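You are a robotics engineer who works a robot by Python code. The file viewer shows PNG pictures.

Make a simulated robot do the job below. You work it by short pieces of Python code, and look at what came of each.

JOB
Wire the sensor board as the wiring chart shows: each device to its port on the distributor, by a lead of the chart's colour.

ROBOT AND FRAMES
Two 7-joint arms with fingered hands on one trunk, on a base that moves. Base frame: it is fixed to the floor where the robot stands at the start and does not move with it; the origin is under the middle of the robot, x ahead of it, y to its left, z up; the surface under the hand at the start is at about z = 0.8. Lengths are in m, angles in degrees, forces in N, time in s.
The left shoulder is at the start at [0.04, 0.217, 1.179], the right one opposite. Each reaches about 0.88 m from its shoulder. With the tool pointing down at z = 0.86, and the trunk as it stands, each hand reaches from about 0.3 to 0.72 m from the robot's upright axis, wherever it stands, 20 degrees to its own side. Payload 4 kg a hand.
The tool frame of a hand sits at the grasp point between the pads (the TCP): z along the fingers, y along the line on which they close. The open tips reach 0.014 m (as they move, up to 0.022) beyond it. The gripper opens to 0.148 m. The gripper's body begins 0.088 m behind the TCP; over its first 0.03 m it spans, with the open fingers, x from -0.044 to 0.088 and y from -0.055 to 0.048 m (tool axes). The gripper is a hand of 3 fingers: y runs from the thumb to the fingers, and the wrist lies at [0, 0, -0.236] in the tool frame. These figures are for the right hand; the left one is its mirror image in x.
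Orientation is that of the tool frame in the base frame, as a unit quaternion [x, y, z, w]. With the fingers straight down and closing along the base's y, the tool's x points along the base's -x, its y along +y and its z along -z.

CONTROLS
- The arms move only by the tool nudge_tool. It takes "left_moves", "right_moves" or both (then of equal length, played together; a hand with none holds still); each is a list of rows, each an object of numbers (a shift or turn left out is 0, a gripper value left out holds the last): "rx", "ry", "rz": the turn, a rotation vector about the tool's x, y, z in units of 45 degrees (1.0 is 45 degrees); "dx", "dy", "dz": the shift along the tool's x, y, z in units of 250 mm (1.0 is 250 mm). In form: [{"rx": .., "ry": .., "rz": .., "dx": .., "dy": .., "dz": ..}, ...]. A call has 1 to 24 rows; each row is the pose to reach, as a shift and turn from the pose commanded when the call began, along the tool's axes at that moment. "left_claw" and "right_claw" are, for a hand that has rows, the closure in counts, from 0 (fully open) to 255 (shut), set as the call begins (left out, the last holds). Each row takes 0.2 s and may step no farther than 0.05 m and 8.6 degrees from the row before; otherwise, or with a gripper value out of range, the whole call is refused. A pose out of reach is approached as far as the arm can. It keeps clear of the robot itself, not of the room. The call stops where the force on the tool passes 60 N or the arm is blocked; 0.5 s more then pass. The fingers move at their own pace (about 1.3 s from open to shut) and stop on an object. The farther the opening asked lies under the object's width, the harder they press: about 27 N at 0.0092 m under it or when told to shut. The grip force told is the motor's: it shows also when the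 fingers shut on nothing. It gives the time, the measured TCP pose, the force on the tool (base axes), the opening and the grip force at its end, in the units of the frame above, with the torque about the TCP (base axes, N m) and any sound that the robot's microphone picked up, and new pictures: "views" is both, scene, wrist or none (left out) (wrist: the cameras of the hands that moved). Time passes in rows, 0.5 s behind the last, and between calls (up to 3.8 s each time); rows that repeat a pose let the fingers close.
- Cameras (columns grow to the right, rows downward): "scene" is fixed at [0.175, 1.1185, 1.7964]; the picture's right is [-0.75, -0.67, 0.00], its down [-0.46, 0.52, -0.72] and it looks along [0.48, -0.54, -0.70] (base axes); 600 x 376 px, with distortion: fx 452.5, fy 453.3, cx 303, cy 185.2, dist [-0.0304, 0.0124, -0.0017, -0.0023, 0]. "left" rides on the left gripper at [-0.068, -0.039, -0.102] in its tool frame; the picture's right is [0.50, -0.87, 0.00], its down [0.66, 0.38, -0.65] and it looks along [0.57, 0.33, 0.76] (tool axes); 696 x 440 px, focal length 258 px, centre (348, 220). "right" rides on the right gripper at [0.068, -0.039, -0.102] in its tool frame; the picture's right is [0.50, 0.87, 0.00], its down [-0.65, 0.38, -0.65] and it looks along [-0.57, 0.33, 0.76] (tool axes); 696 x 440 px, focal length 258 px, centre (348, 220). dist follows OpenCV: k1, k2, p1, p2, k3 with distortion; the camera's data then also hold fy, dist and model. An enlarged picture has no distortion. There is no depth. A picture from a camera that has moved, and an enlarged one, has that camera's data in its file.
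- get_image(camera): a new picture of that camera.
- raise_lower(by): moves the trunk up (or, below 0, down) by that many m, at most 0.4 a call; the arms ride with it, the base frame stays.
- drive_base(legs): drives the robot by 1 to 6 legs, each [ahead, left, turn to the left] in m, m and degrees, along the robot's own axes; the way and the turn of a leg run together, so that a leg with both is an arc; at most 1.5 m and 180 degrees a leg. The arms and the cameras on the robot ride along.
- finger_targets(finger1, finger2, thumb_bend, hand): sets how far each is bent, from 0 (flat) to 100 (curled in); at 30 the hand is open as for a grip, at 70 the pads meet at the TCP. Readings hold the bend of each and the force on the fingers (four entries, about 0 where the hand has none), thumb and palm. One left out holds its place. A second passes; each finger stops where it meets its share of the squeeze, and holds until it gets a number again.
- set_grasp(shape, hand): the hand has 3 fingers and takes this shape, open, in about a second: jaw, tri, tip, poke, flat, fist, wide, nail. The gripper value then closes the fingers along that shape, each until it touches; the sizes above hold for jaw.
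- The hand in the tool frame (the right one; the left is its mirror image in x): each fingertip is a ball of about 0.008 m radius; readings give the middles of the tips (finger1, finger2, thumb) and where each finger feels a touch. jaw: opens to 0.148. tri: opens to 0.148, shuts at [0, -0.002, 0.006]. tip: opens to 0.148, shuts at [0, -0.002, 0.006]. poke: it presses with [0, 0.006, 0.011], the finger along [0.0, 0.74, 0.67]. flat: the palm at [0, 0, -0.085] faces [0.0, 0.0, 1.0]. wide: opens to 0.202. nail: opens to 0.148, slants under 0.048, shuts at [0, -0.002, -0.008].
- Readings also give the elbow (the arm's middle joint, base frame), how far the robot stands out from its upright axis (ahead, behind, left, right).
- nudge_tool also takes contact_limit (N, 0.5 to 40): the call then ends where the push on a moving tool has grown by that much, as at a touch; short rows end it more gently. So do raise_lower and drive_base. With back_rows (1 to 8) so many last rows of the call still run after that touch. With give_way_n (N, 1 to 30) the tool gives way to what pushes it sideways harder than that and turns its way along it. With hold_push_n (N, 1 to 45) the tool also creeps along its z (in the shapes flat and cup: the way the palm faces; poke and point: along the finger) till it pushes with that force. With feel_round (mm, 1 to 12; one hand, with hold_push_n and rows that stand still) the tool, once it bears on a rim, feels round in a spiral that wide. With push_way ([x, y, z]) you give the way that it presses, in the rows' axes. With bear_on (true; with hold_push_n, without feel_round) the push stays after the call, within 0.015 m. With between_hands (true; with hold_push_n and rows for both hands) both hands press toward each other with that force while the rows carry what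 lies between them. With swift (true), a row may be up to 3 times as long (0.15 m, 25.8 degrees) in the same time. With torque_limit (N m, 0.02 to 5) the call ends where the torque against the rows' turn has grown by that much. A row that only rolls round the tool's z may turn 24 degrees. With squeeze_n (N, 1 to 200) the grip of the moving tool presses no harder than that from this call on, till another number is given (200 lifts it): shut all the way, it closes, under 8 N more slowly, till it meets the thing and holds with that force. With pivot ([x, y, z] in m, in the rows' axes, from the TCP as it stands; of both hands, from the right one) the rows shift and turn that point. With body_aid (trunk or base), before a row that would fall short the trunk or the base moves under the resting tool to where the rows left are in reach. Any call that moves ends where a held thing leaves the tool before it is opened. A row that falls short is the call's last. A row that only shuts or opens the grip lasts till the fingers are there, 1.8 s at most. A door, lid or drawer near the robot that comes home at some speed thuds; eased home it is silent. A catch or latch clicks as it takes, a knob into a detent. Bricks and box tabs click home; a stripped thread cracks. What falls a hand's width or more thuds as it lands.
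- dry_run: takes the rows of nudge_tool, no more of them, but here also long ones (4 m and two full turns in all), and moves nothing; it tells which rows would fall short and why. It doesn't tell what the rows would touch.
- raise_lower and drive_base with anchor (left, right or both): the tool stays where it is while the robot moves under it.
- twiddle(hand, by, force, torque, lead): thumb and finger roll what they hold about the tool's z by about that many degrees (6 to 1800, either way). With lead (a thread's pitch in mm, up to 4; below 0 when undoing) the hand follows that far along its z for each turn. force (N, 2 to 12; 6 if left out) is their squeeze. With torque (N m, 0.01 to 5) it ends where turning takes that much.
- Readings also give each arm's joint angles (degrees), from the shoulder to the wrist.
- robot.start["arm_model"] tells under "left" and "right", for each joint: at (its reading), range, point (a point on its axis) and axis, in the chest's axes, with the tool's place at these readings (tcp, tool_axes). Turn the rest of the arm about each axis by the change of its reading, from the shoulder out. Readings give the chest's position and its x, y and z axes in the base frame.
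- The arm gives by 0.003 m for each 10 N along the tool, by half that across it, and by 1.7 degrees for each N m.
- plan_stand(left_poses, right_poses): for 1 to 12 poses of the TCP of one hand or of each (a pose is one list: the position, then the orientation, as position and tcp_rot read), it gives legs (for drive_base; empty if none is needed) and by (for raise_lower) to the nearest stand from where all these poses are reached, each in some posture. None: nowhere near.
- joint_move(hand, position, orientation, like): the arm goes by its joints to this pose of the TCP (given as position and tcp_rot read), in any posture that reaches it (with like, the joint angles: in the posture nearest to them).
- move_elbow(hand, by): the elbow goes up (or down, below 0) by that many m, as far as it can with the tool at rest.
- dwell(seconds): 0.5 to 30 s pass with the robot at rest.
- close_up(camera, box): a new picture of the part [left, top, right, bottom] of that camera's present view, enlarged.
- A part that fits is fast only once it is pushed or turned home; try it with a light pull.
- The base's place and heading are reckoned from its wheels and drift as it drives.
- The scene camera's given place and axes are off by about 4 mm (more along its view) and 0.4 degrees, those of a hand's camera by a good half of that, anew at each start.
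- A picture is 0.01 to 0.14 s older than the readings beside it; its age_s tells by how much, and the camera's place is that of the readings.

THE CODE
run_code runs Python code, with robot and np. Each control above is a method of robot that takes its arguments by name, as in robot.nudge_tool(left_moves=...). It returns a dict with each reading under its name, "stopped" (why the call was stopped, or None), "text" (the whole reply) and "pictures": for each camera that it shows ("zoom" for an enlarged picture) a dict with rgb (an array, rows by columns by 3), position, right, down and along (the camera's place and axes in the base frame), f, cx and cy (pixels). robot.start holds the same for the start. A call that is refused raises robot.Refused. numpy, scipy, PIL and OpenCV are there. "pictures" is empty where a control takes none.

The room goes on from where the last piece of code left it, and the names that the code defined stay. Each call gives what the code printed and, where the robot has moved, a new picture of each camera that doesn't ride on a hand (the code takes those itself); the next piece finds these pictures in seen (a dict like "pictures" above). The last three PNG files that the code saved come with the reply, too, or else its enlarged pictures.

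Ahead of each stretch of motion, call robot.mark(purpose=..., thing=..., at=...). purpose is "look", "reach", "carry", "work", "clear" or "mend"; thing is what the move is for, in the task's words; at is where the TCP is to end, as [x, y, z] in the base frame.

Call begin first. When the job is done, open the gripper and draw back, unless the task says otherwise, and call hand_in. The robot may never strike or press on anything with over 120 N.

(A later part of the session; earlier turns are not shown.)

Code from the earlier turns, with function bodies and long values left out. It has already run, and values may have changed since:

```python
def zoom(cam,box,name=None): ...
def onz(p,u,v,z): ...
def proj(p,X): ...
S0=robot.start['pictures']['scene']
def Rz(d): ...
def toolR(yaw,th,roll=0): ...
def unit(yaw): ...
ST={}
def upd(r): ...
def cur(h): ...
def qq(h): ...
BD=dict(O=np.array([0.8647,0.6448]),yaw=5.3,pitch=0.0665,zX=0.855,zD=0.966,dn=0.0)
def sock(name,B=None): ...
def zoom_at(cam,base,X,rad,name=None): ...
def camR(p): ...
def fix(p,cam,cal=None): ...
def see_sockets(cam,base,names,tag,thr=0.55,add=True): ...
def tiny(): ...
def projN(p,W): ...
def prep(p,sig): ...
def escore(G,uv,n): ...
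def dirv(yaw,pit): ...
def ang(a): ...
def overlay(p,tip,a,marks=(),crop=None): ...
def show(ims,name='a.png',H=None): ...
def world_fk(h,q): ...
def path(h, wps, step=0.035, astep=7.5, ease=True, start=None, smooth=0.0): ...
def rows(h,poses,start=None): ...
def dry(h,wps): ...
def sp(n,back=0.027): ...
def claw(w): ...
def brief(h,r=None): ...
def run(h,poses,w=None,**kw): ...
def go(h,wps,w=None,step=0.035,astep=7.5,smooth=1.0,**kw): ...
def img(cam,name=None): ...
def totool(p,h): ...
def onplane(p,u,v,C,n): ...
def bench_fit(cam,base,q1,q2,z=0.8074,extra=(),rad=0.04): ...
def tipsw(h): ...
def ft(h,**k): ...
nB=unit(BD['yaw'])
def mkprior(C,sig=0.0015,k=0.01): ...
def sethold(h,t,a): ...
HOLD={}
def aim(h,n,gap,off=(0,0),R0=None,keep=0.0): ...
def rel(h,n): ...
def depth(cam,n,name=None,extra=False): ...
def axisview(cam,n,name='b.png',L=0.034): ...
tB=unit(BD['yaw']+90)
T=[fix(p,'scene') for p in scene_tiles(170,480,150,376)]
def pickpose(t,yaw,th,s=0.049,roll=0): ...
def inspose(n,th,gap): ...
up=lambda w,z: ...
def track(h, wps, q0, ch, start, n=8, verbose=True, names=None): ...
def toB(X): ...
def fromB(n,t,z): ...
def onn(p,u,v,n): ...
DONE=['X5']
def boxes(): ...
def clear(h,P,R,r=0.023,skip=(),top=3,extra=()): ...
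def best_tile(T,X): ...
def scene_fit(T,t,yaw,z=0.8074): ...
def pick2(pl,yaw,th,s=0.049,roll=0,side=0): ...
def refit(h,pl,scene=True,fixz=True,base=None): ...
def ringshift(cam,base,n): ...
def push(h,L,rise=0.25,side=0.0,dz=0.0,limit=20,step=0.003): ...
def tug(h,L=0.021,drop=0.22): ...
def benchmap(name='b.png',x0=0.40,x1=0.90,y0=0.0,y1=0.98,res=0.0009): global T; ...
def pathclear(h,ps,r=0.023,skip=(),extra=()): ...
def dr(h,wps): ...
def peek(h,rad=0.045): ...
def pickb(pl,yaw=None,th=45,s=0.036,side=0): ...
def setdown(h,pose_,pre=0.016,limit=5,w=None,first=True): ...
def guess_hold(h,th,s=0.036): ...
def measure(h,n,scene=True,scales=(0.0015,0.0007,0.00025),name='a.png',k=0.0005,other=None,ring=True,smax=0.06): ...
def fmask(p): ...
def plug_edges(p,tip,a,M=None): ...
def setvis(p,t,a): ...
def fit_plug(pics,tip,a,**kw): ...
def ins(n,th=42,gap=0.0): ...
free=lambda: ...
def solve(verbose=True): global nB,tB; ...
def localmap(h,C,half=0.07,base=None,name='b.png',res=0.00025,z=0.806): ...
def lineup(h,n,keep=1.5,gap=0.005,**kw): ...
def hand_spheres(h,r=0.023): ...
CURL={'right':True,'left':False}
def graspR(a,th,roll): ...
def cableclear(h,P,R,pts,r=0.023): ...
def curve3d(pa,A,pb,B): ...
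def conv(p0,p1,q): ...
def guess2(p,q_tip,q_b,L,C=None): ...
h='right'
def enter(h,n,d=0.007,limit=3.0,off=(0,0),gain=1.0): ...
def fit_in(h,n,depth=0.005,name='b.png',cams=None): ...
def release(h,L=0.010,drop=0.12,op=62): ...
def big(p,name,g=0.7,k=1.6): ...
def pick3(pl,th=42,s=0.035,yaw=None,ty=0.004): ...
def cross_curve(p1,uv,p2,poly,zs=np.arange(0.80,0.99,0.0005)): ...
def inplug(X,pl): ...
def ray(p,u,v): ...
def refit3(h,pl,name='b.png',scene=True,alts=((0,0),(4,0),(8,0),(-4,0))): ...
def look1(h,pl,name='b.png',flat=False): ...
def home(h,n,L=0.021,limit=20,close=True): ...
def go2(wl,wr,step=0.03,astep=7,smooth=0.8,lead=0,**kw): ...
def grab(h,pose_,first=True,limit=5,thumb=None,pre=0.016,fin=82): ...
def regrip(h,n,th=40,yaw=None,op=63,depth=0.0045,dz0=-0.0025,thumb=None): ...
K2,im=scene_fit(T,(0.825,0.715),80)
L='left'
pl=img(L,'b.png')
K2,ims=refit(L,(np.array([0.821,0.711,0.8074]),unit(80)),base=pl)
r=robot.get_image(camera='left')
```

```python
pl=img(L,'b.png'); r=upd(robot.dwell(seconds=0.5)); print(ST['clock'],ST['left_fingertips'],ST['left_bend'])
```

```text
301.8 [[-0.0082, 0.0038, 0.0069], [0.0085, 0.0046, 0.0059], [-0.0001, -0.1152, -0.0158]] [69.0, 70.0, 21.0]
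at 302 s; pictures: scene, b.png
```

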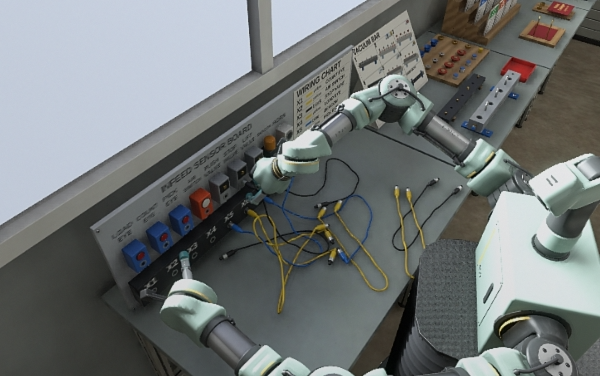

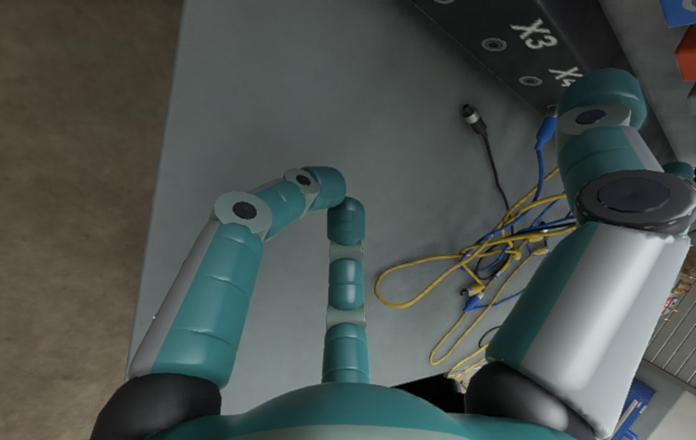

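```python
r=upd(robot.set_grasp(shape='flat',hand='left')); print(ST['clock'],ST['left_fingertips'],ST['left_bend'])
img(L,'b.png')
for th in (3,10,20):
    R_=toolR(-5,th); Pp=np.array([0.829,0.672,0.811])-R_@np.array([0,-0.037,0.015]); print(th,Pp); dr(L,[(Pp+[0,0,0.05],R_),(Pp,R_)])
```

```text
302.7 [[-0.0128, 0.0119, 0.0137], [0.0139, 0.0068, 0.015], [-0.0007, 0.0295, -0.0074]] [61.0, 62.0, 76.0]
3 [0.7914 0.6753 0.824 ]
left hand would fall short: row 1, 2 (row 1: the arm is stretched; short by 0.069 m and 12.0 degrees; no clear posture reaches the last pose from here; it does with the base 0.2 m ahead and 0.0 to the left; it does with the tool turned by [-3.0, -30.0, 0.0] degrees about the base axes; with body_aid the robot looks for a place from which the rows are in reach)
10 [0.7901 0.6754 0.8193]
left hand would fall short: row 1, 2 (row 1: the arm is stretched; short by 0.032 m and 5.0 degrees; no clear posture reaches the last pose from here; it does with the base 0.1 m ahead and 0.0 to the left; it does with the tool turned by [-3.0, -30.0, 0.0] degrees about the base axes; with body_aid the robot looks for a place from which the rows are in reach)
20 [0.7893 0.6755 0.8124]
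every row is in reach
at 303 s; pictures: scene, b.png
```

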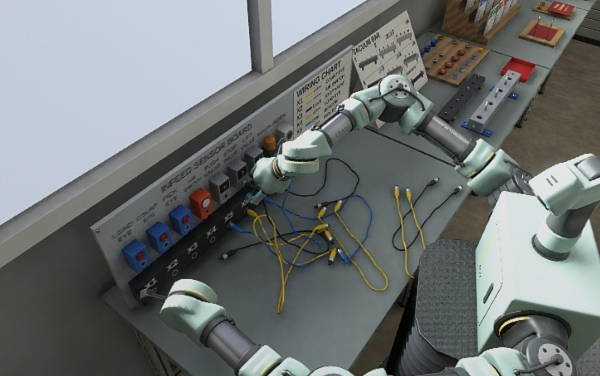

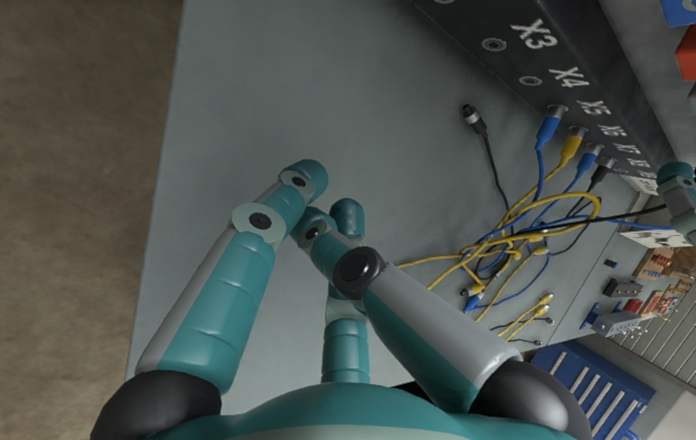

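```python
ft(L,finger1=48)
tp=np.array(ST['left_fingertips']); print(tp)
Rk=toolR(-5,27); tipR=tp[1]
at_=lambda x,y,z:(np.array([x,y,z])-Rk@tipR,Rk)
for X in ((0.80,0.672,0.845),(0.815,0.668,0.823),(0.825,0.668,0.8095),(0.765,0.682,0.8095)):
    w=at_(*X); print(X,'other tips',np.round(w[0]+tp@Rk.T,3).tolist(),[c for c in clear(L,*w,top=6) if not c.startswith('th')])
dr(L,[at_(0.79,0.68,0.86),at_(0.825,0.668,0.8095),at_(0.765,0.682,0.8095)])
```

```text
left t=304.2 P [0.69   0.8783 0.9194] F [0.9, 0.7, -0.6] ff [0.1, 0.0, 0.0, 0.1, 0.1, 0.0] grip 0.0 tips [[-0.0409, 0.0232, 0.0078], [0.0149, 0.0081, 0.0148], [0.0006, 0.0342, -0.0105]] [48.0, 61.0, 76.0] z [0.9003 0.9026 0.9101] []
[[-0.0409  0.0232  0.0078]
 [ 0.0149  0.0081  0.0148]
 [ 0.0006  0.0342 -0.0105]]
(0.8, 0.672, 0.845) other tips [[0.788, 0.729, 0.844], [0.8, 0.672, 0.845], [0.767, 0.689, 0.856]] ['f20-plugX5 22', 'cam-dev3 26']
(0.815, 0.668, 0.823) other tips [[0.803, 0.725, 0.822], [0.815, 0.668, 0.823], [0.782, 0.685, 0.834]] ['cam-dev3 11', 'f21-plugX5 12', 'f10-dist 28', 'cam-dev4 29']
(0.825, 0.668, 0.8095) other tips [[0.813, 0.725, 0.809], [0.825, 0.668, 0.81], [0.792, 0.685, 0.82]] ['cam-dev3 5', 'f21-plugX5 10', 'f10-dist 21', 'cam-dist 22']
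(0.765, 0.682, 0.8095) other tips [[0.753, 0.739, 0.809], [0.765, 0.682, 0.81], [0.732, 0.699, 0.82]] ['f11-bench 24', 'f21-bench 24', 'cam-dev3 61']
every row is in reach
at 304 s; pictures: scene
```

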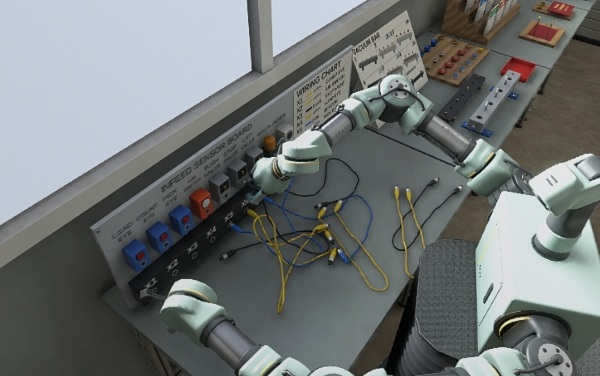

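```python
N2,im=scene_fit(T,(0.757,0.392),65); 
Rk=toolR(-3,29); P,Rm=cur('right')
gN=pickb(N2,ang(N2[1])[0]-5,42,s=0.034)
wr=[(P-nB*0.012+[0,0,0.026],Rm),(np.array([0.755,0.50,1.0]),toolR(15,41)),(np.array([0.728,0.375,0.92]),toolR(50,42)),up(gN,0.06)]
wl=[at_(0.765,0.73,0.875),at_(0.795,0.672,0.845)]
print(dr('right',wr+[gN]))
robot.mark(purpose='reach',thing='black plug for port X3',at=at_(0.825,0.668,0.8095)[0].tolist())
r=go2(wl,wr,step=0.028,lead=-2)
pl=img(L,'a.png')
K2,ims=refit(L,(np.array([0.8185,0.7119,0.8074]),unit(80)),base=pl); show(ims+[im],'b.png',H=260)
```

```text
[0.7554 0.3958 0.8074] 64.0 0.56
every row is in reach
True
rows 13 hands apart 0.248 [('th0-dist', 20), ('f20-plugX5', 25), ('th2-dev4', 29), ('th2-dev3', 39)] [('f20-plugD6', 4), ('f10-plugD6', 4), ('f10-plugD8', 62), ('th1-plugD6', 65)]
left t=308.3 stop: None P [0.7962 0.6851 0.8596] yaw/pit -2.7 -16.1 F [0.3, 0.4, -0.9] w 0.031 grip 0.0 ff [0.0, 0.0, 0.0, 0.0, 0.0, 0.0] q [100, 3, -110, 56, -100, 62, 8] el [0.414, 0.7727, 1.1085]
right t=308.3 stop: None P [0.7416 0.3674 0.8779] yaw/pit 59.2 -3.1 F [0.6, -0.2, 0.7] w 0.0316 grip 0.1 ff [0.0, 0.0, 0.0, 0.0, 0.0, 0.0] q [113, 75, -118, 122, -114, 48, 8] el [0.5478, -0.0246, 1.0927]
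   ! left joints allow a turn about the tool's z of: [180.0, -170.0]
   ! right joints allow a turn about the tool's z of: [170.0, -190.0]
plug [0.8206 0.7111 0.8074] yaw 79.0 score 0.76 moved [ 2.1 -0.8  0. ]
at 308 s; pictures: scene, a.png, b.png
```

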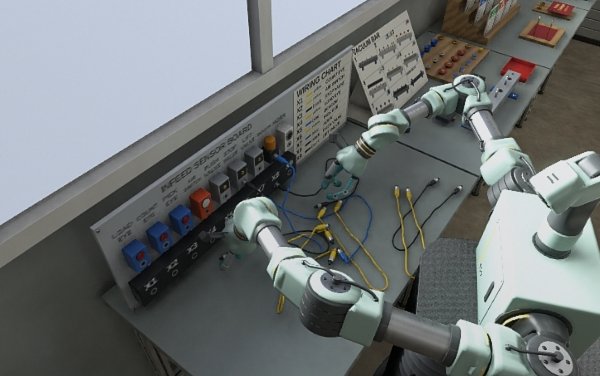

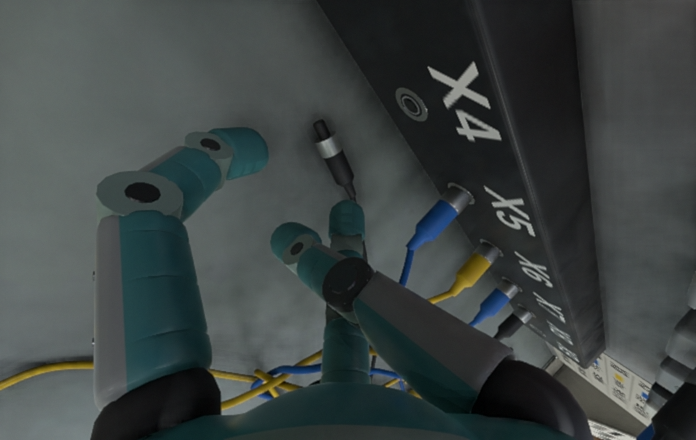

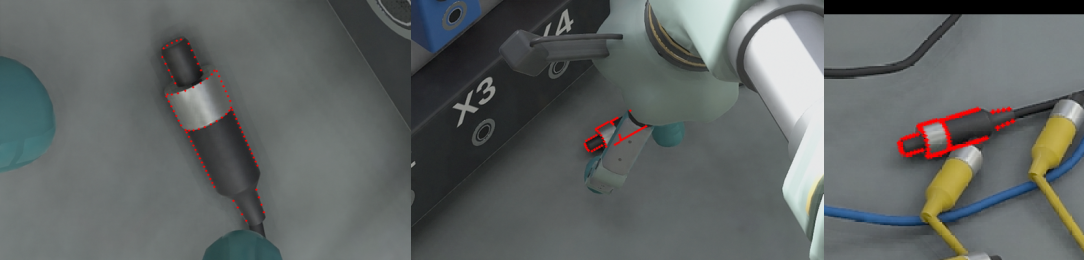

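```python
tipR=np.array(ST['left_fingertips'][1])
r=go(L,[at_(0.812,0.668,0.828),at_(0.826,0.665,0.821),at_(0.828,0.665,0.8105)],step=0.008,smooth=0.4,contact_limit=4)
print(tipsw(L)); img(L,'a.png')
if not r['stopped']:
    robot.mark(purpose='work',thing='draw the black plug out from beside the X5 plug',at=at_(0.76,0.681,0.8105)[0].tolist())
    r=go(L,[at_(0.80,0.671,0.8105),at_(0.76,0.681,0.8105)],step=0.011); print(tipsw(L))
    img(L,'b.png')
```

```text
left t=310.8 stop: None P [0.8294 0.6833 0.83  ] yaw/pit -2.7 -16.2 F [-0.6, 0.4, 0.1] w 0.031 grip 0.0 ff [0.1, 0.1, 0.0, 0.0, 0.1, 0.1] q [93, -6, -108, 36, -96, 62, -4] el [0.4368, 0.7183, 1.0701]
   ! left joints allow a turn about the tool's z of: [160.0, -180.0]
[[0.8123 0.7257 0.8132]
 [0.8287 0.6684 0.8131]
 [0.7944 0.6844 0.8227]]
left t=312.9 stop: None P [0.7573 0.6964 0.8276] yaw/pit -3.3 -15.7 F [1.8, -0.6, 4.2] w 0.0309 grip 1.5 ff [3.9, 0.1, 0.1, 0.0, 0.0, 0.0] q [99, 10, -112, 71, -106, 56, 20] el [0.3886, 0.8109, 1.1062]
   ! left_touch: [[-0.04, 0.0287, 0.0158], -, -]
   ! left joints allow a turn about the tool's z of: [190.0, -180.0]
[[0.7428 0.7388 0.8104]
 [0.7566 0.6816 0.8107]
 [0.7224 0.6979 0.82  ]]
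at 313 s; pictures: scene, a.png, b.png
```

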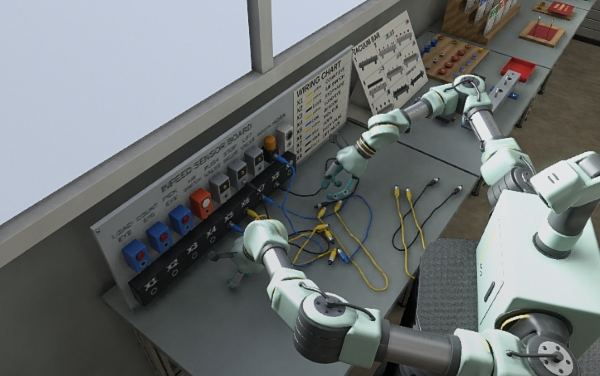

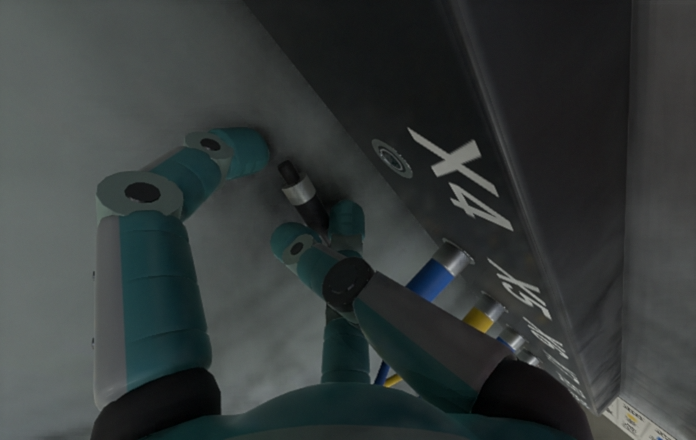

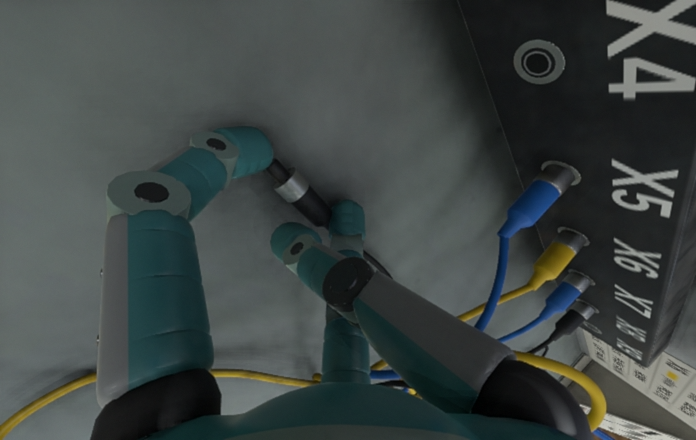

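```python
pl=img(L); bf=fix(pl,L)
t=onz(bf,272,160,0.8074); e=onz(bf,322,218,0.8074); a=(t-e)/np.linalg.norm(t-e); print(t,ang(a))
pq=fix(zoom_at(L,bf,t-0.025*a,0.045),L); pq['smax']=0.04
t,a,s=fit_plug([pq],t,a,scales=(0.0015,0.0007,0.0004)); print(t,ang(a),s); K2=(t,a); show([overlay(pq,t,a)],'a.png')
for X in tipsw(L): print(inplug(X,K2))
print(onz(bf,385,272,0.803))
big(zoom_at('scene',fix(S0,'scene'),np.array([0.74,0.66,0.82]),0.12),'b.png',k=1.2)
```

```text
[0.745  0.7296 0.8074] (np.float64(86.91666089738375), np.float64(0.0))
[0.743  0.7295 0.8074] (np.float64(90.4088036292493), np.float64(0.0)) 0.4645828795731147
[-9.3  0.2 10.4]
[ 48.  -13.2  10.7]
[31.5 20.9 20. ]
[0.7481 0.6109 0.803 ]
at 313 s; pictures: a.png, b.png
```

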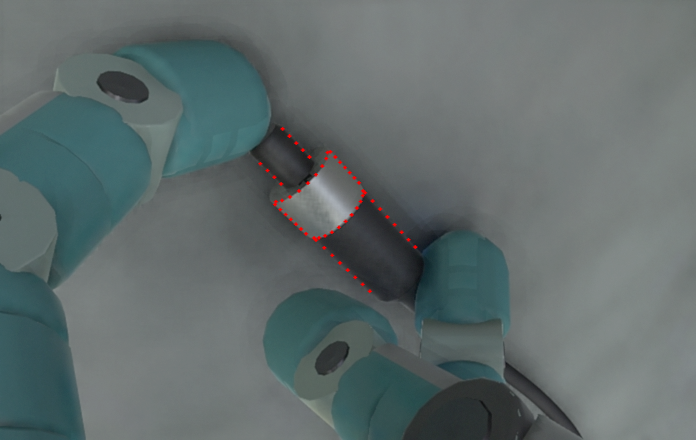

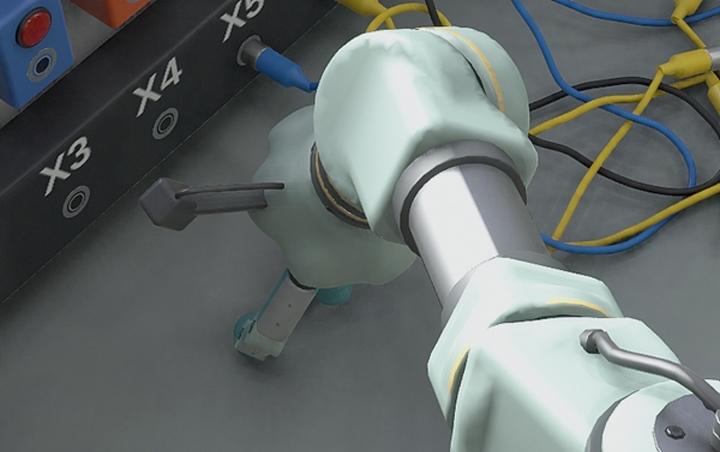

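```python
P,Rm=cur(L); g=pickb(K2,66,42,s=0.034)
robot.mark(purpose='reach',thing='black plug for port X3',at=g[0].tolist())
wps=[(P+[0.003,0.002,0.025],Rm),up(g,0.045)]
print(dr(L,wps+[g]),pathclear(L,path(L,wps,0.02,7)))
r=go(L,wps,step=0.02,astep=7.5,smooth=0.6)
ft(L,finger1=61,finger2=61,thumb_bend=92); CURL['left']=True
pl=img(L,'a.png'); K2n,ims=refit(L,K2,base=pl); show(ims,'b.png',H=300)
```

```text
every row is in reach
True [('f22-plugX5', 33), ('f21-bench', 35), ('f11-bench', 35), ('f21-plugX5', 35)]
left t=315.9 stop: None P [0.7437 0.6954 0.8633] yaw/pit 65.8 -3.4 F [0.4, 0.9, -0.8] w 0.0319 grip 0.1 ff [0.0, 0.0, 0.0, 0.1, 0.0, 0.0] q [105, -14, -124, 57, -126, 95, 81] el [0.4364, 0.672, 1.127]
   ! left joints allow a turn about the tool's z of: [260.0, -100.0]
left t=317.3 P [0.7436 0.6955 0.8628] F [0.5, -0.3, -1.8] ff [0.1, 0.0, 0.0, 0.0, 0.0, 0.1] grip 0.1 tips [[-0.022, 0.012, 0.0063], [0.03, 0.018, 0.0122], [0.0002, 0.0182, -0.0122]] [61.0, 54.0, 96.0] z [0.8502 0.8417 0.8599] []
plug [0.747  0.7308 0.8074] yaw 92.6 score 0.82 moved [4.  1.3 0. ]
at 317 s; pictures: scene, a.png, b.png
```

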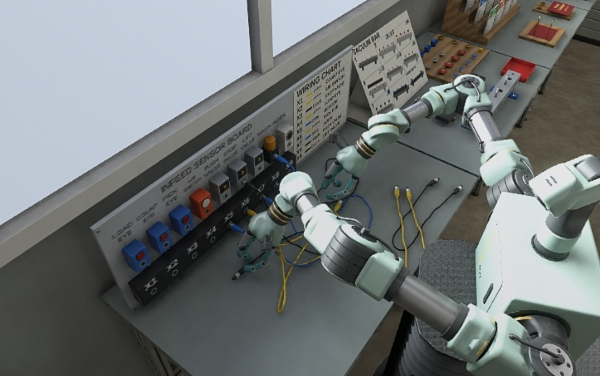

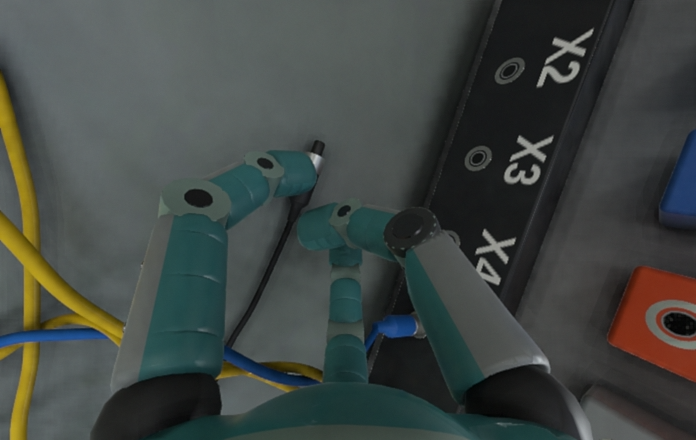

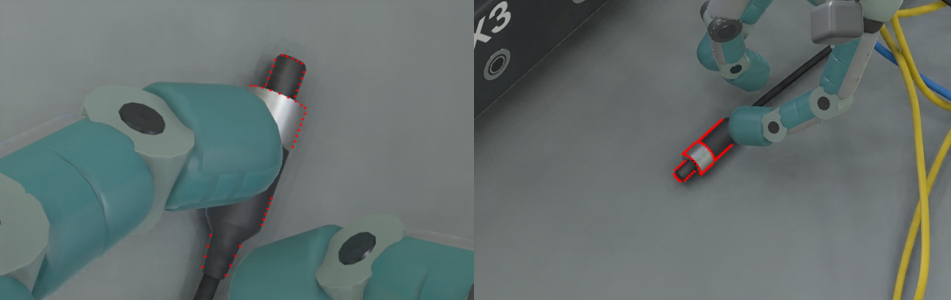

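```python
K2=K2n
ft(L,finger1=61,finger2=61,thumb_bend=94)
```

```text
left t=318.7 P [0.7436 0.6955 0.8628] F [-0.2, 0.2, -0.3] ff [0.0, 0.1, 0.0, 0.1, 0.0, 0.0] grip 0.0 tips [[-0.022, 0.012, 0.0063], [0.022, 0.012, 0.0067], [0.0, 0.0253, -0.0276]] [61.0, 61.0, 95.0] z [0.8502 0.8498 0.8667] []
at 319 s; pictures: scene
```

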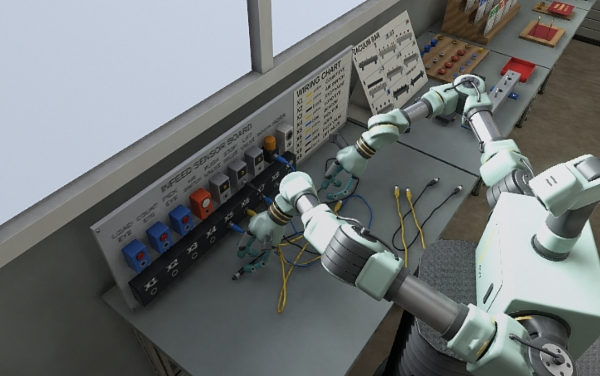

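```python
g=pickb(K2,72,42,s=0.034); print(clear(L,*g,top=4),dr(L,[g]))
r=go(L,[up(g,0.014)],step=0.014)
K2n,ims=refit(L,K2,scene=True); show(ims,'b.png',H=300)
if np.linalg.norm(K2n[0]-K2[0])<0.004:
    g=pickb(K2n,72,42,s=0.034); ok=grab(L,g,first=False,fin=84); print(ok); peek(L)
```

```text
every row is in reach
['f11-bench 9', 'f21-bench 9', 'th0-bench 11', 'f22-plugX5 25'] True
left t=320.0 stop: None P [0.7514 0.6994 0.831 ] yaw/pit 72.1 -2.6 F [0.4, 0.0, -0.2] w 0.027 grip 0.0 ff [0.1, 0.0, 0.0, 0.1, 0.0, 0.0] q [99, -18, -125, 45, -128, 98, 80] el [0.4482, 0.65, 1.0853]
   ! left joints allow a turn about the tool's z of: [250.0, -100.0]
plug [0.7468 0.731  0.8074] yaw 92.2 score 0.78 moved [-0.2  0.2  0. ]
left t=321.9 stop: stopped in row 5 (left hand): the force on the tool changed by as much as was asked; the commanded pose now lies on the row's line, as far along as the tool got P [0.7504 0.7002 0.8222] yaw/pit 72.1 -2.8 F [0.3, 1.5, 6.9] w 0.0263 grip 3.0 ff [2.8, 3.9, 0.0, 0.0, 0.0, 0.1] q [98, -18, -125, 45, -128, 98, 80] el [0.4468, 0.6495, 1.0768]
   ! left_touch: [[-0.0169, 0.0171, 0.0156], [0.0161, 0.0185, 0.0146], -]
   ! left joints allow a turn about the tool's z of: [250.0, -100.0]
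   ! stopped in row 5 (left hand): the force on the tool changed by as much as was asked; the commanded pose now lies on the row's line, as far along as the tool got
   err [1.7 1.3 4. ] [[-0.0212, 0.0139, 0.0055], [0.0201, 0.0145, 0.0065], [0.0001, 0.024, -0.028]] [0.8088 0.8076 0.8268]
left t=323.2 P [0.7505 0.6995 0.819 ] F [-1.1, -0.3, -0.1] ff [2.6, 2.2, 0.1, 0.0, 0.1, 0.0] grip 1.9 tips [[-0.0151, 0.003, 0.01], [0.0138, 0.0033, 0.01], [0.0, 0.0246, -0.0272]] [64.0, 65.0, 94.0] z [0.8096 0.8093 0.8228] ['left_touch: [[-0.0089, 0.0027, 0.0132], [0.0068, 0.0033, 0.0094], -]']
left t=324.3 P [0.7506 0.6997 0.8188] F [0.9, -0.1, 0.9] ff [4.5, 4.8, 0.0, 0.0, 0.1, 0.0] grip 4.5 tips [[-0.0142, 0.003, 0.01], [0.0128, 0.0032, 0.0079], [0.0, 0.0246, -0.0272]] [65.0, 67.0, 95.0] z [0.8094 0.8107 0.8226] ['left_touch: [[-0.0091, 0.0041, 0.0111], [0.0069, 0.0042, 0.0079], -]']
False
at 324 s; pictures: scene, b.png, a.png
```

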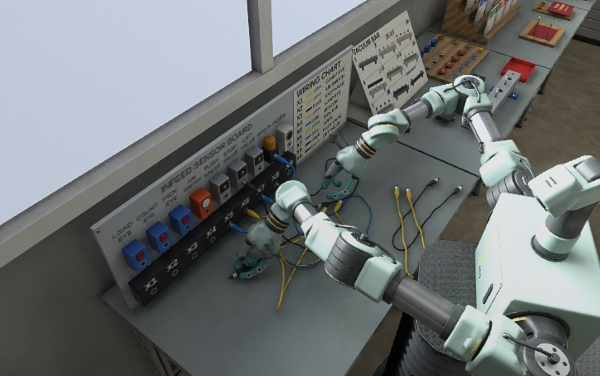

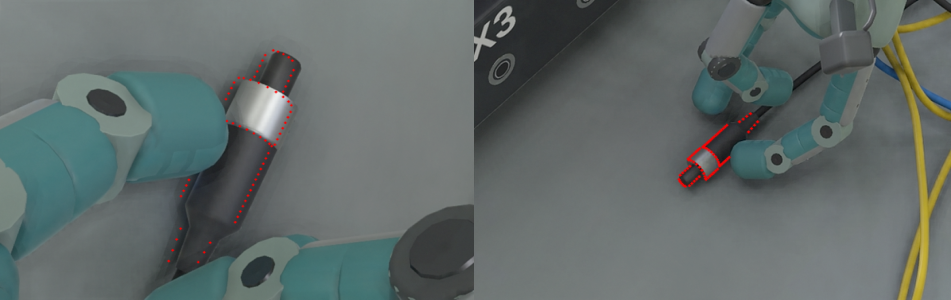

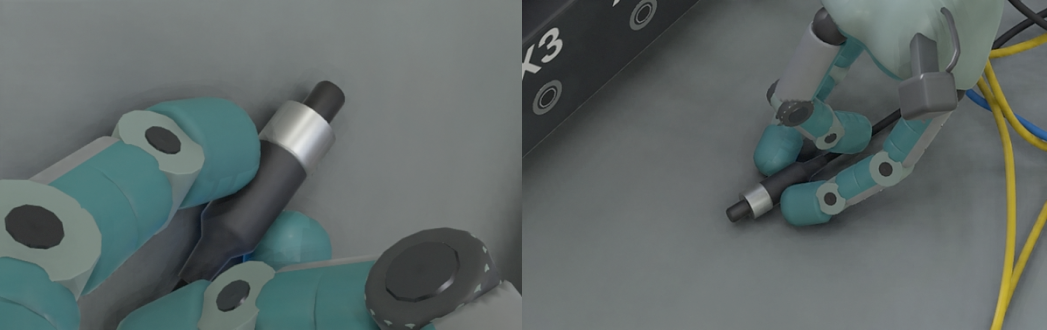

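```python
ft(L,finger1=90,finger2=90)
```

```text
left t=325.1 P [0.7505 0.6997 0.8189] F [-0.5, 0.8, -0.8] ff [5.7, 6.1, 0.0, 0.0, 0.0, 0.0] grip 5.8 tips [[-0.0145, 0.0045, 0.0086], [0.0109, 0.0025, 0.0072], [0.0, 0.0246, -0.0272]] [65.0, 68.0, 94.0] z [0.8096 0.8118 0.8227] ['left_touch: [[-0.0087, 0.0031, 0.0099], [0.0051, 0.0034, 0.008], -]']
at 325 s; pictures: scene
```

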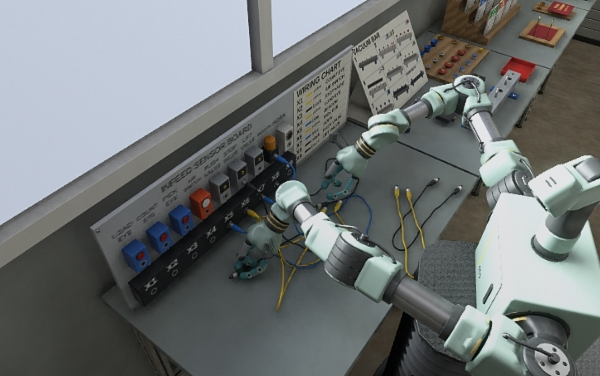

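```python
h=L; P,Rm=cur(h)
K2h,_=refit(L,(np.array([0.7530,0.7335,0.8080]),unit(80)),scene=True,fixz=False); sethold(h,*K2h); print(HOLD[h])
fin=aim(h,'X3',0.02,R0=toolR(BD['yaw'],42))
robot.mark(purpose='carry',thing='black plug to port X3',at=fin[0].tolist())
wps=[(P+[0,0.02,0.03],toolR(70,44)),(np.array([0.755,0.775,0.872]),toolR(45,45)),(np.array([0.772,0.797,0.875]),toolR(18,43)),fin]
ps=path(h,wps,0.02,7,smooth=0.8); print(len(ps),pathclear(h,ps,r=0.013))
if dr(h,wps) and abs(HOLD[h][1][0])<0.35:
    r=go(h,wps,step=0.02,astep=7,smooth=0.8,squeeze_n=200)
    measure(h,'X3',name='a.png')
    big(zoom_at('scene',fix(S0,'scene'),np.array([0.72,0.61,0.85]),0.17),'b.png',k=1.4)
```

```text
plug [0.7558 0.7343 0.8107] yaw 79.2 score 0.77 moved [2.8 0.8 2.7]
(array([-0.0057, -0.0202,  0.0292]), array([-0.1277, -0.7383,  0.6622]))
14 [('th0-bench', 20), ('f21-bench', 21), ('f22-plugX5', 27), ('f10-dist', 45)]
every row is in reach
left t=328.6 stop: None P [0.7851 0.7617 0.8718] yaw/pit -2.4 -2.7 F [-0.4, -0.1, -0.5] w 0.0291 grip 5.9 ff [5.7, 6.0, 0.0, 0.0, 0.0, 0.0] q [100, 18, -108, 71, -111, 47, 21] el [0.3619, 0.8528, 1.0984]
   ! left_touch: [[-0.0082, 0.0028, 0.009], [0.0063, 0.0026, 0.0076], -]
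   ! left joints allow a turn about the tool's z of: [190.0, -180.0]
cam shift [-0.2 -0.1 -0.1] was [-22.5  -0.1   3.6   0.1   0.4] now (n,t,z,yaw,pitch) [-21.5  -0.4   3.2   2.9   5.5] score 0.59 s 32.9 pinch off [-0.4  1.3  3.2] th 36
at 329 s; pictures: scene, a.png, b.png
```

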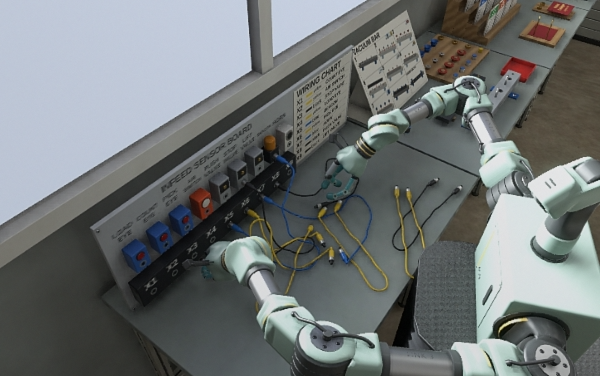

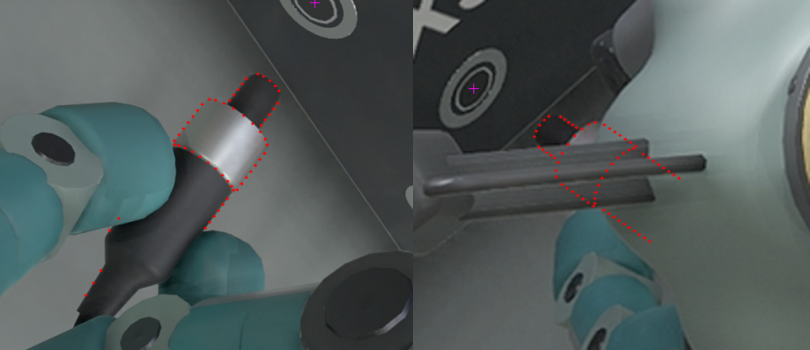

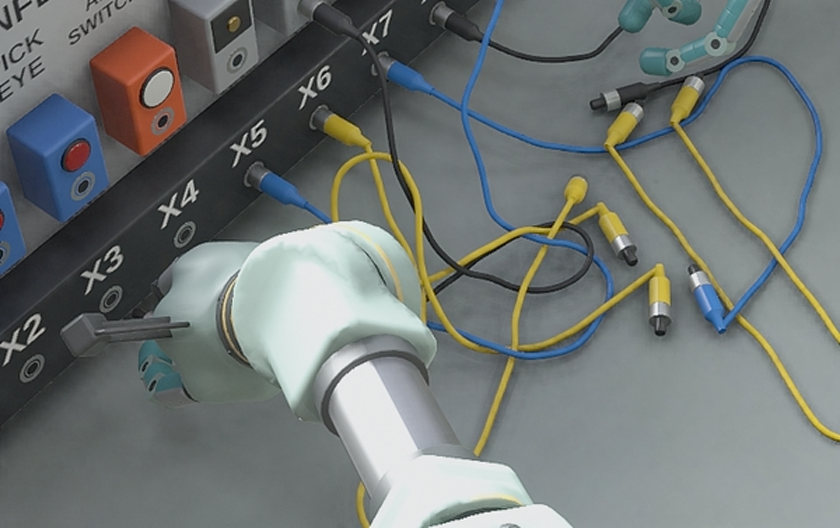

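```python
print(clear(h,*aim(h,'X3',-0.006,keep=1.5),r=0.013,top=4))
r=go(h,[aim(h,'X3',0.0045,keep=1.5)],step=0.008,astep=5)
measure(h,'X3',name='b.png')
show([axisview(h,'X3',None),axisview('scene','X3',None)],'a.png',H=230)
```

```text
['f10-dist 20', 'th2-dist 21', 'f20-dist 24', 'cam-dev2 30']
left t=330.0 stop: None P [0.8035 0.7647 0.8697] yaw/pit -4.6 -6.6 F [-0.1, -0.4, -0.7] w 0.029 grip 5.9 ff [5.7, 6.0, 0.0, 0.0, 0.1, 0.1] q [98, 13, -106, 59, -100, 52, 3] el [0.3793, 0.8267, 1.0898]
   ! left_touch: [[-0.0076, 0.0036, 0.0098], [0.0065, 0.0032, 0.0084], -]
   ! left joints allow a turn about the tool's z of: [170.0, -190.0]
cam shift [ 0.3  0.6 -0.2] was [-3.5 -0.3 -1.4  0.8  1.5] now (n,t,z,yaw,pitch) [-3.9  1.1 -0.6  2.8  2.7] score 0.50 s 32.2 pinch off [-0.2  0.6  2.9] th 35
at 332 s; pictures: scene, b.png, a.png
```

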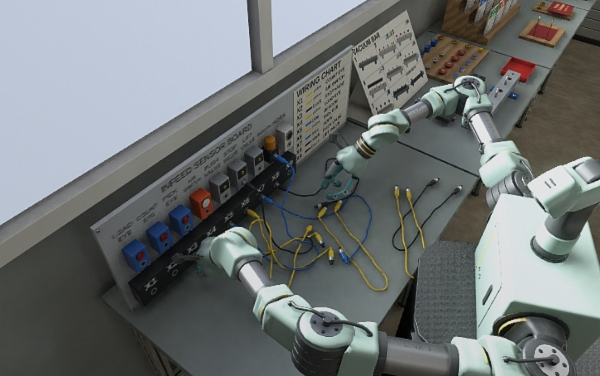

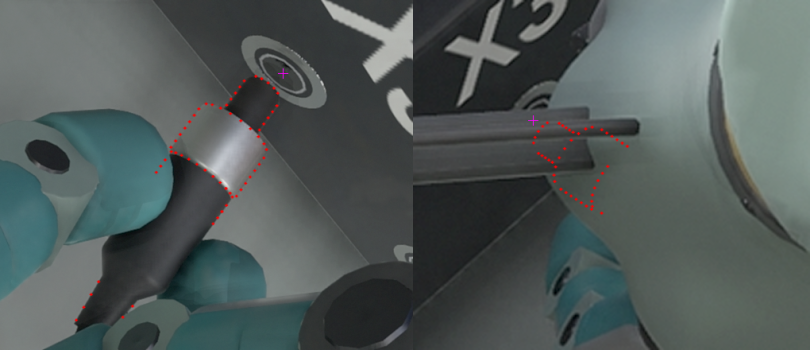

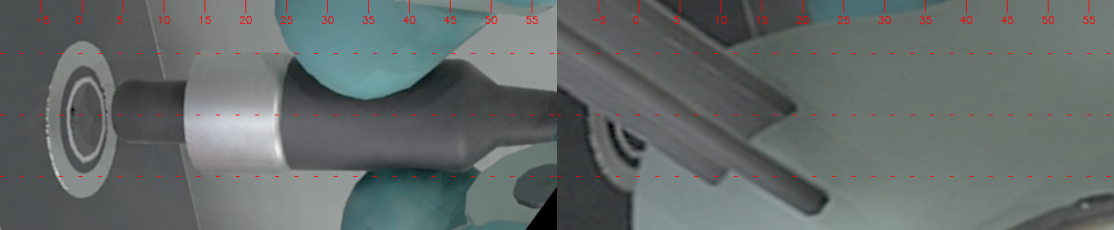

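```python
br=fix(img('right','c.png'),'right'); print(proj(br,sock('X3')))
measure(h,'X3',scene=False,other='right',name='b.png')
```

```text
[98.3341 41.8316]
cam shift [ 0.3  0.6 -0.2] was [-3.9  1.1 -0.6  2.8  2.7] now (n,t,z,yaw,pitch) [-3.2  0.2 -2.   2.6  2.1] score 0.66 s 32.9 pinch off [-0.2  1.4  4. ] th 35
at 332 s; pictures: c.png, b.png
```

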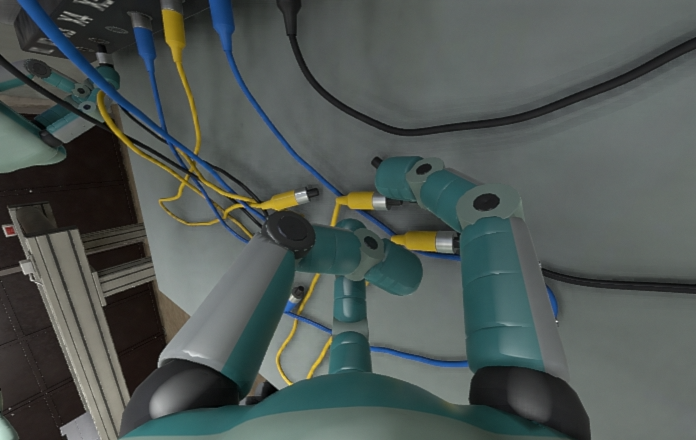

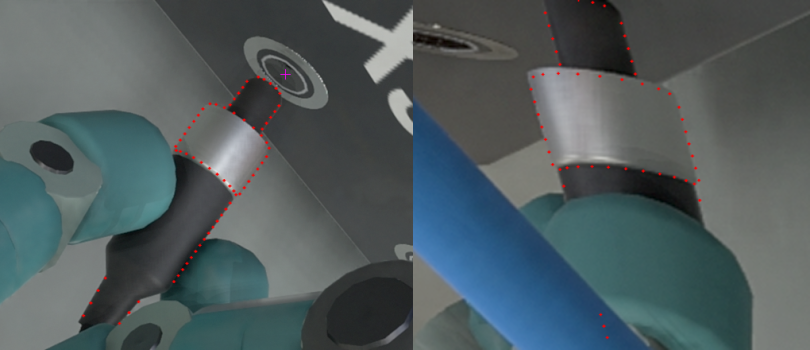

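```python
show([axisview(h,'X3',None),axisview('right','X3',None)],'a.png',H=260)
pz=zoom('right',[60,15,176,88]); big(pz,'b.png',k=1.0)
```

```text
at 332 s; pictures: a.png, b.png
```

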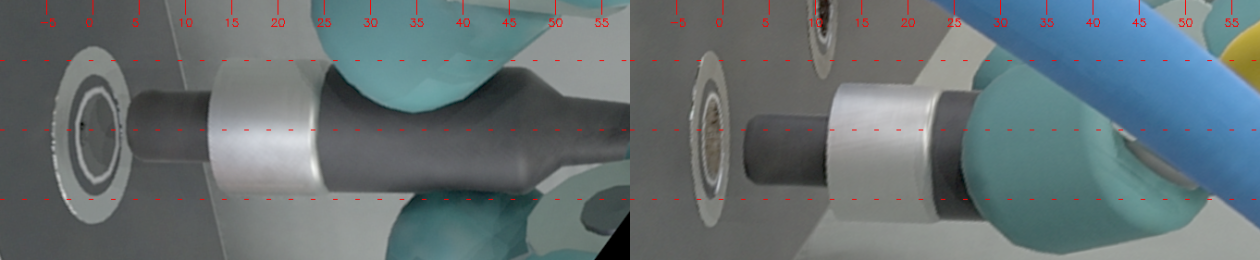

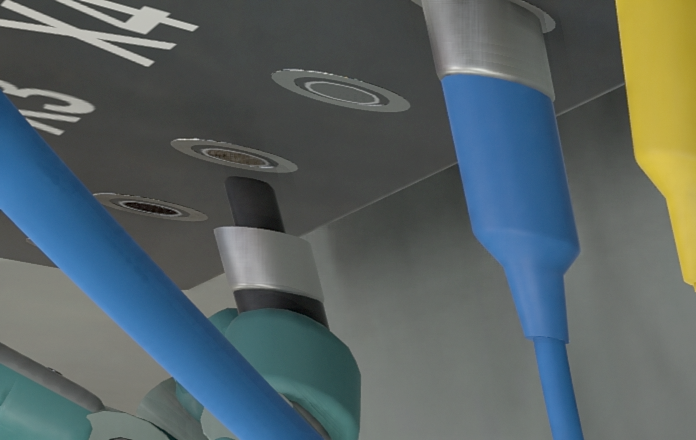

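```python
def enter(h,n,d=0.008,limit=4.0,off=(0,0),gain=0.8,cam2='scene'):
    P,Rm=cur(h); e=rel(h,n)[:3]/1000
    lat=tB*(off[0]-gain*e[1])+np.array([0,0,off[1]-gain*e[2]]); L_=d-e[0]; k=int(np.ceil(L_/0.003))
    r=run(h,[(P+lat+nB*s,Rm) for s in np.linspace(0,L_,k+1)[1:]],contact_limit=limit)
    print('   rel',rel(h,n),'F',np.round(Rz(-BD['yaw'])@np.array(ST[h+'_force']),1))
    show([axisview(h,n,None),axisview(cam2,n,None)],H=230); return r
robot.mark(purpose='work',thing='push the black plug into port X3',at=(cur(h)[0]+nB*0.012).tolist())
r=enter(h,'X3',gain=0,off=(-0.0004,0.0013),cam2='right')
```

```text
left t=333.6 stop: stopped in row 4 (left hand): the force on the tool changed by as much as was asked; the commanded pose now lies on the row's line, as far along as the tool got P [0.8122 0.7655 0.8708] yaw/pit -4.5 -7.0 F [-0.8, 0.1, 0.0] w 0.0282 grip 5.8 ff [5.6, 6.1, 0.0, 0.0, 0.1, 0.0] q [97, 11, -105, 54, -98, 53, -1] el [0.387, 0.8166, 1.0839]
   ! left_touch: [[-0.0071, 0.0054, 0.0106], [0.0075, 0.0025, 0.0087], -]
   ! left joints allow a turn about the tool's z of: [170.0, -180.0]
   ! stopped in row 4 (left hand): the force on the tool changed by as much as was asked; the commanded pose now lies on the row's line, as far along as the tool got
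   rel [ 5.5  0.3 -1.1  2.7  1.8] F [-0.8  0.2  0. ]
at 334 s; pictures: scene, a.png
```

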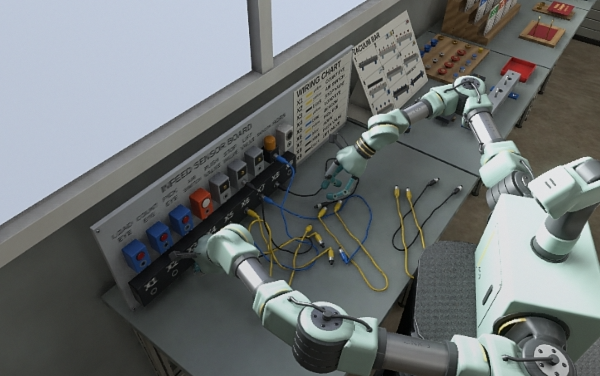

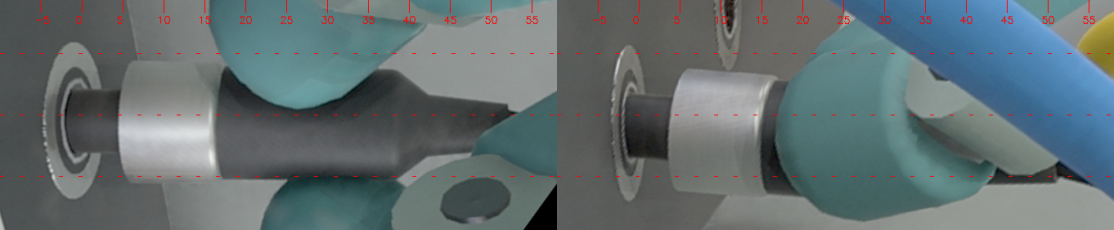

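```python
CAM2='right'
def fit_in(h,n,depth=0.004,name='b.png',cam2=None):
    cam2=cam2 or CAM2; S=sock(n); t0=S+nB*depth; pics=[]
    if h:
        base=fix(img(h),h); pics.append(fix(zoom_at(h,base,S-nB*0.022,0.034),h))
    if cam2!='none': pics.append(fix(zoom_at(cam2,fix(S0 if cam2=='scene' else img(cam2),cam2),S-nB*0.022,0.034),cam2))
    best=None
    for dp,dy in ((0,0),(5,0),(4,4),(4,-4),(8,0),(-4,0)):
        o=fit_plug(pics,t0,dirv(BD['yaw']+dy,dp),flat=False,scales=(0.0015,0.0007,0.00025))
        e=Rz(-BD['yaw'])@(o[0]-S); sc=o[2]-0.05*max(0,np.hypot(e[1],e[2])*1000-1.5)
        if best is None or sc>best[0]: best=(sc,o)
    t,a,s=best[1]; B=Rz(-BD['yaw'])
    print(n,'nose',np.round(1000*B@(t-S),1),'yaw,pitch',np.round(np.array(ang(a))-[BD['yaw'],0],1),'boot',np.round(1000*B@(t-0.05*a-S),1),'score %.2f'%s)
    if name: show([overlay(p,t,a) for p in pics],name,H=300)
    return t,a
def regrip(h,n,th=40,yaw=None,op=63,depth=0.004,thumb=None):
    ft(h,finger1=op,finger2=op,**(dict(thumb_bend=thumb) if thumb else {}))
    t,a=fit_in(h,n,depth=depth,name='a.png'); B=Rz(-BD['yaw']); d=(B@(t-sock(n)))[0]; b=-0.05*B@a
    if not(0.0015<d<0.008): print('CHECK'); return None
    side=np.clip(b[1],-0.004,0.004)*0.7; dz=np.clip(b[2],-0.008,-0.002)*0.75-0.0008
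    Rm=toolR(BD['yaw'] if yaw is None else yaw,th); tp=np.array(ST[h+'_fingertips']); cx=(tp[0,0]+tp[1,0])/2
    Pn=sock(n)-nB*(0.0490-np.clip(d,0.003,0.0055))+tB*side+[0,0,dz]-Rm@np.array([cx/2,0.002,0.006])
    r=go(h,[(Pn,Rm)],step=0.012,astep=6)
    print('   tips(n,t,z)',np.round(1000*(tipsw(h)[:2]-sock(n))@Rz(BD['yaw']),1).tolist())
    return fit_in(h,n,depth=depth)
o=regrip(h,'X3',yaw=3)
```

```text
left t=334.6 P [0.8121 0.7655 0.8713] F [0.3, -0.5, -0.5] ff [0.0, 0.1, 0.0, 0.0, 0.0, 0.0] grip 0.0 tips [[-0.0169, 0.0079, 0.0099], [0.0188, 0.0046, 0.0067], [-0.0006, 0.0244, -0.0279]] [63.0, 63.0, 95.0] z [0.8585 0.8633 0.8782] []
X3 nose [ 2.7 -0.8 -0.5] yaw,pitch [17.8 15.7] boot [-43.2 -15.6 -14. ] score 1.02
left t=336.0 stop: None P [0.7954 0.762  0.8595] yaw/pit 3.2 -4.9 F [-0.4, -0.9, -1.0] w 0.0261 grip 0.0 ff [0.0, 0.0, 0.0, 0.1, 0.0, 0.1] q [100, 14, -111, 67, -112, 49, 26] el [0.3759, 0.8307, 1.0978]
   ! left joints allow a turn about the tool's z of: [200.0, -180.0]
   tips(n,t,z) [[-50.9, 16.5, -11.3], [-51.2, -20.1, -12.4]]
X3 nose [2.5 0.4 3.3] yaw,pitch [2.8 7.7] boot [-46.9  -2.1  -3.4] score 0.28
at 336 s; pictures: scene, a.png, b.png
```

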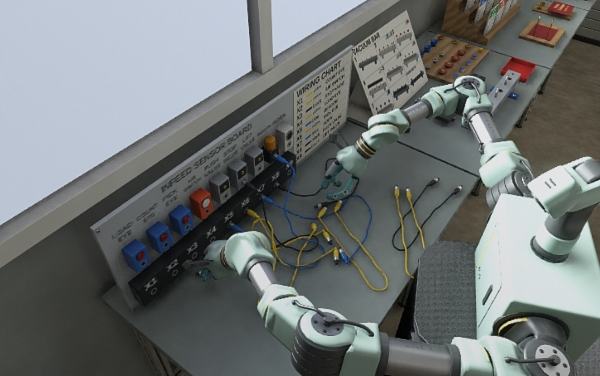

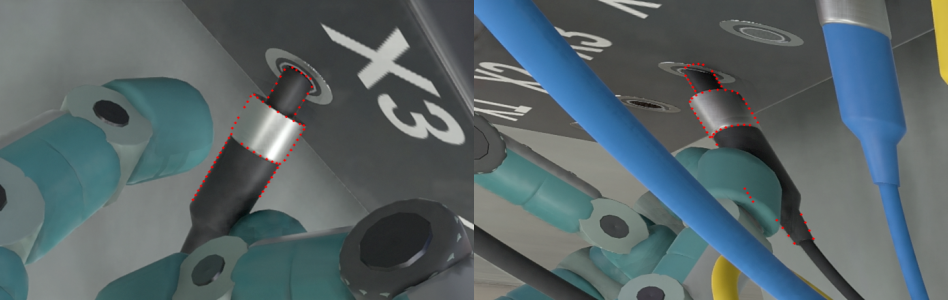

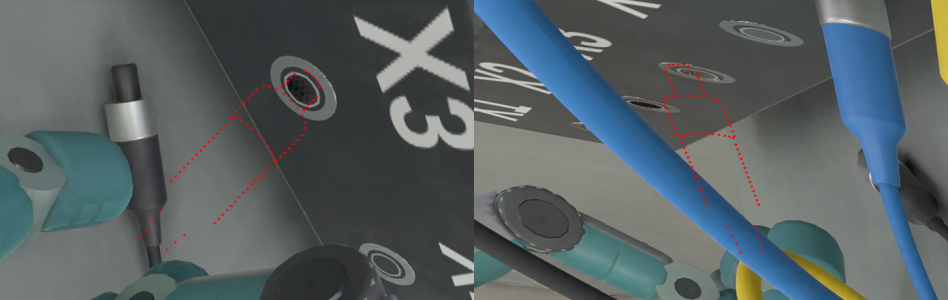

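```python
pl=img(L,'a.png'); bf=fix(pl,L)
pq=fix(zoom_at(L,bf,sock('X3')-nB*0.022,0.034),L); k=440/300
t=onz(pq,122*k,68*k,0.8074); e=onz(pq,152*k,245*k,0.8074); a=(t-e)/np.linalg.norm(t-e); print(t,ang(a),np.linalg.norm(t-e))
K2,ims=refit(L,(t,a),scene=False,base=pl); show(ims,'b.png',H=300)
benchmap('c.png',0.55,0.92,0.35,0.90,res=0.0006)
```

```text
[0.8303 0.783  0.8074] (np.float64(65.67260479150228), np.float64(0.0)) 0.05628890332989156
plug [0.8312 0.7838 0.8074] yaw 65.7 score 0.50 moved [0.9 0.8 0. ]
at 336 s; pictures: a.png, b.png, c.png
```

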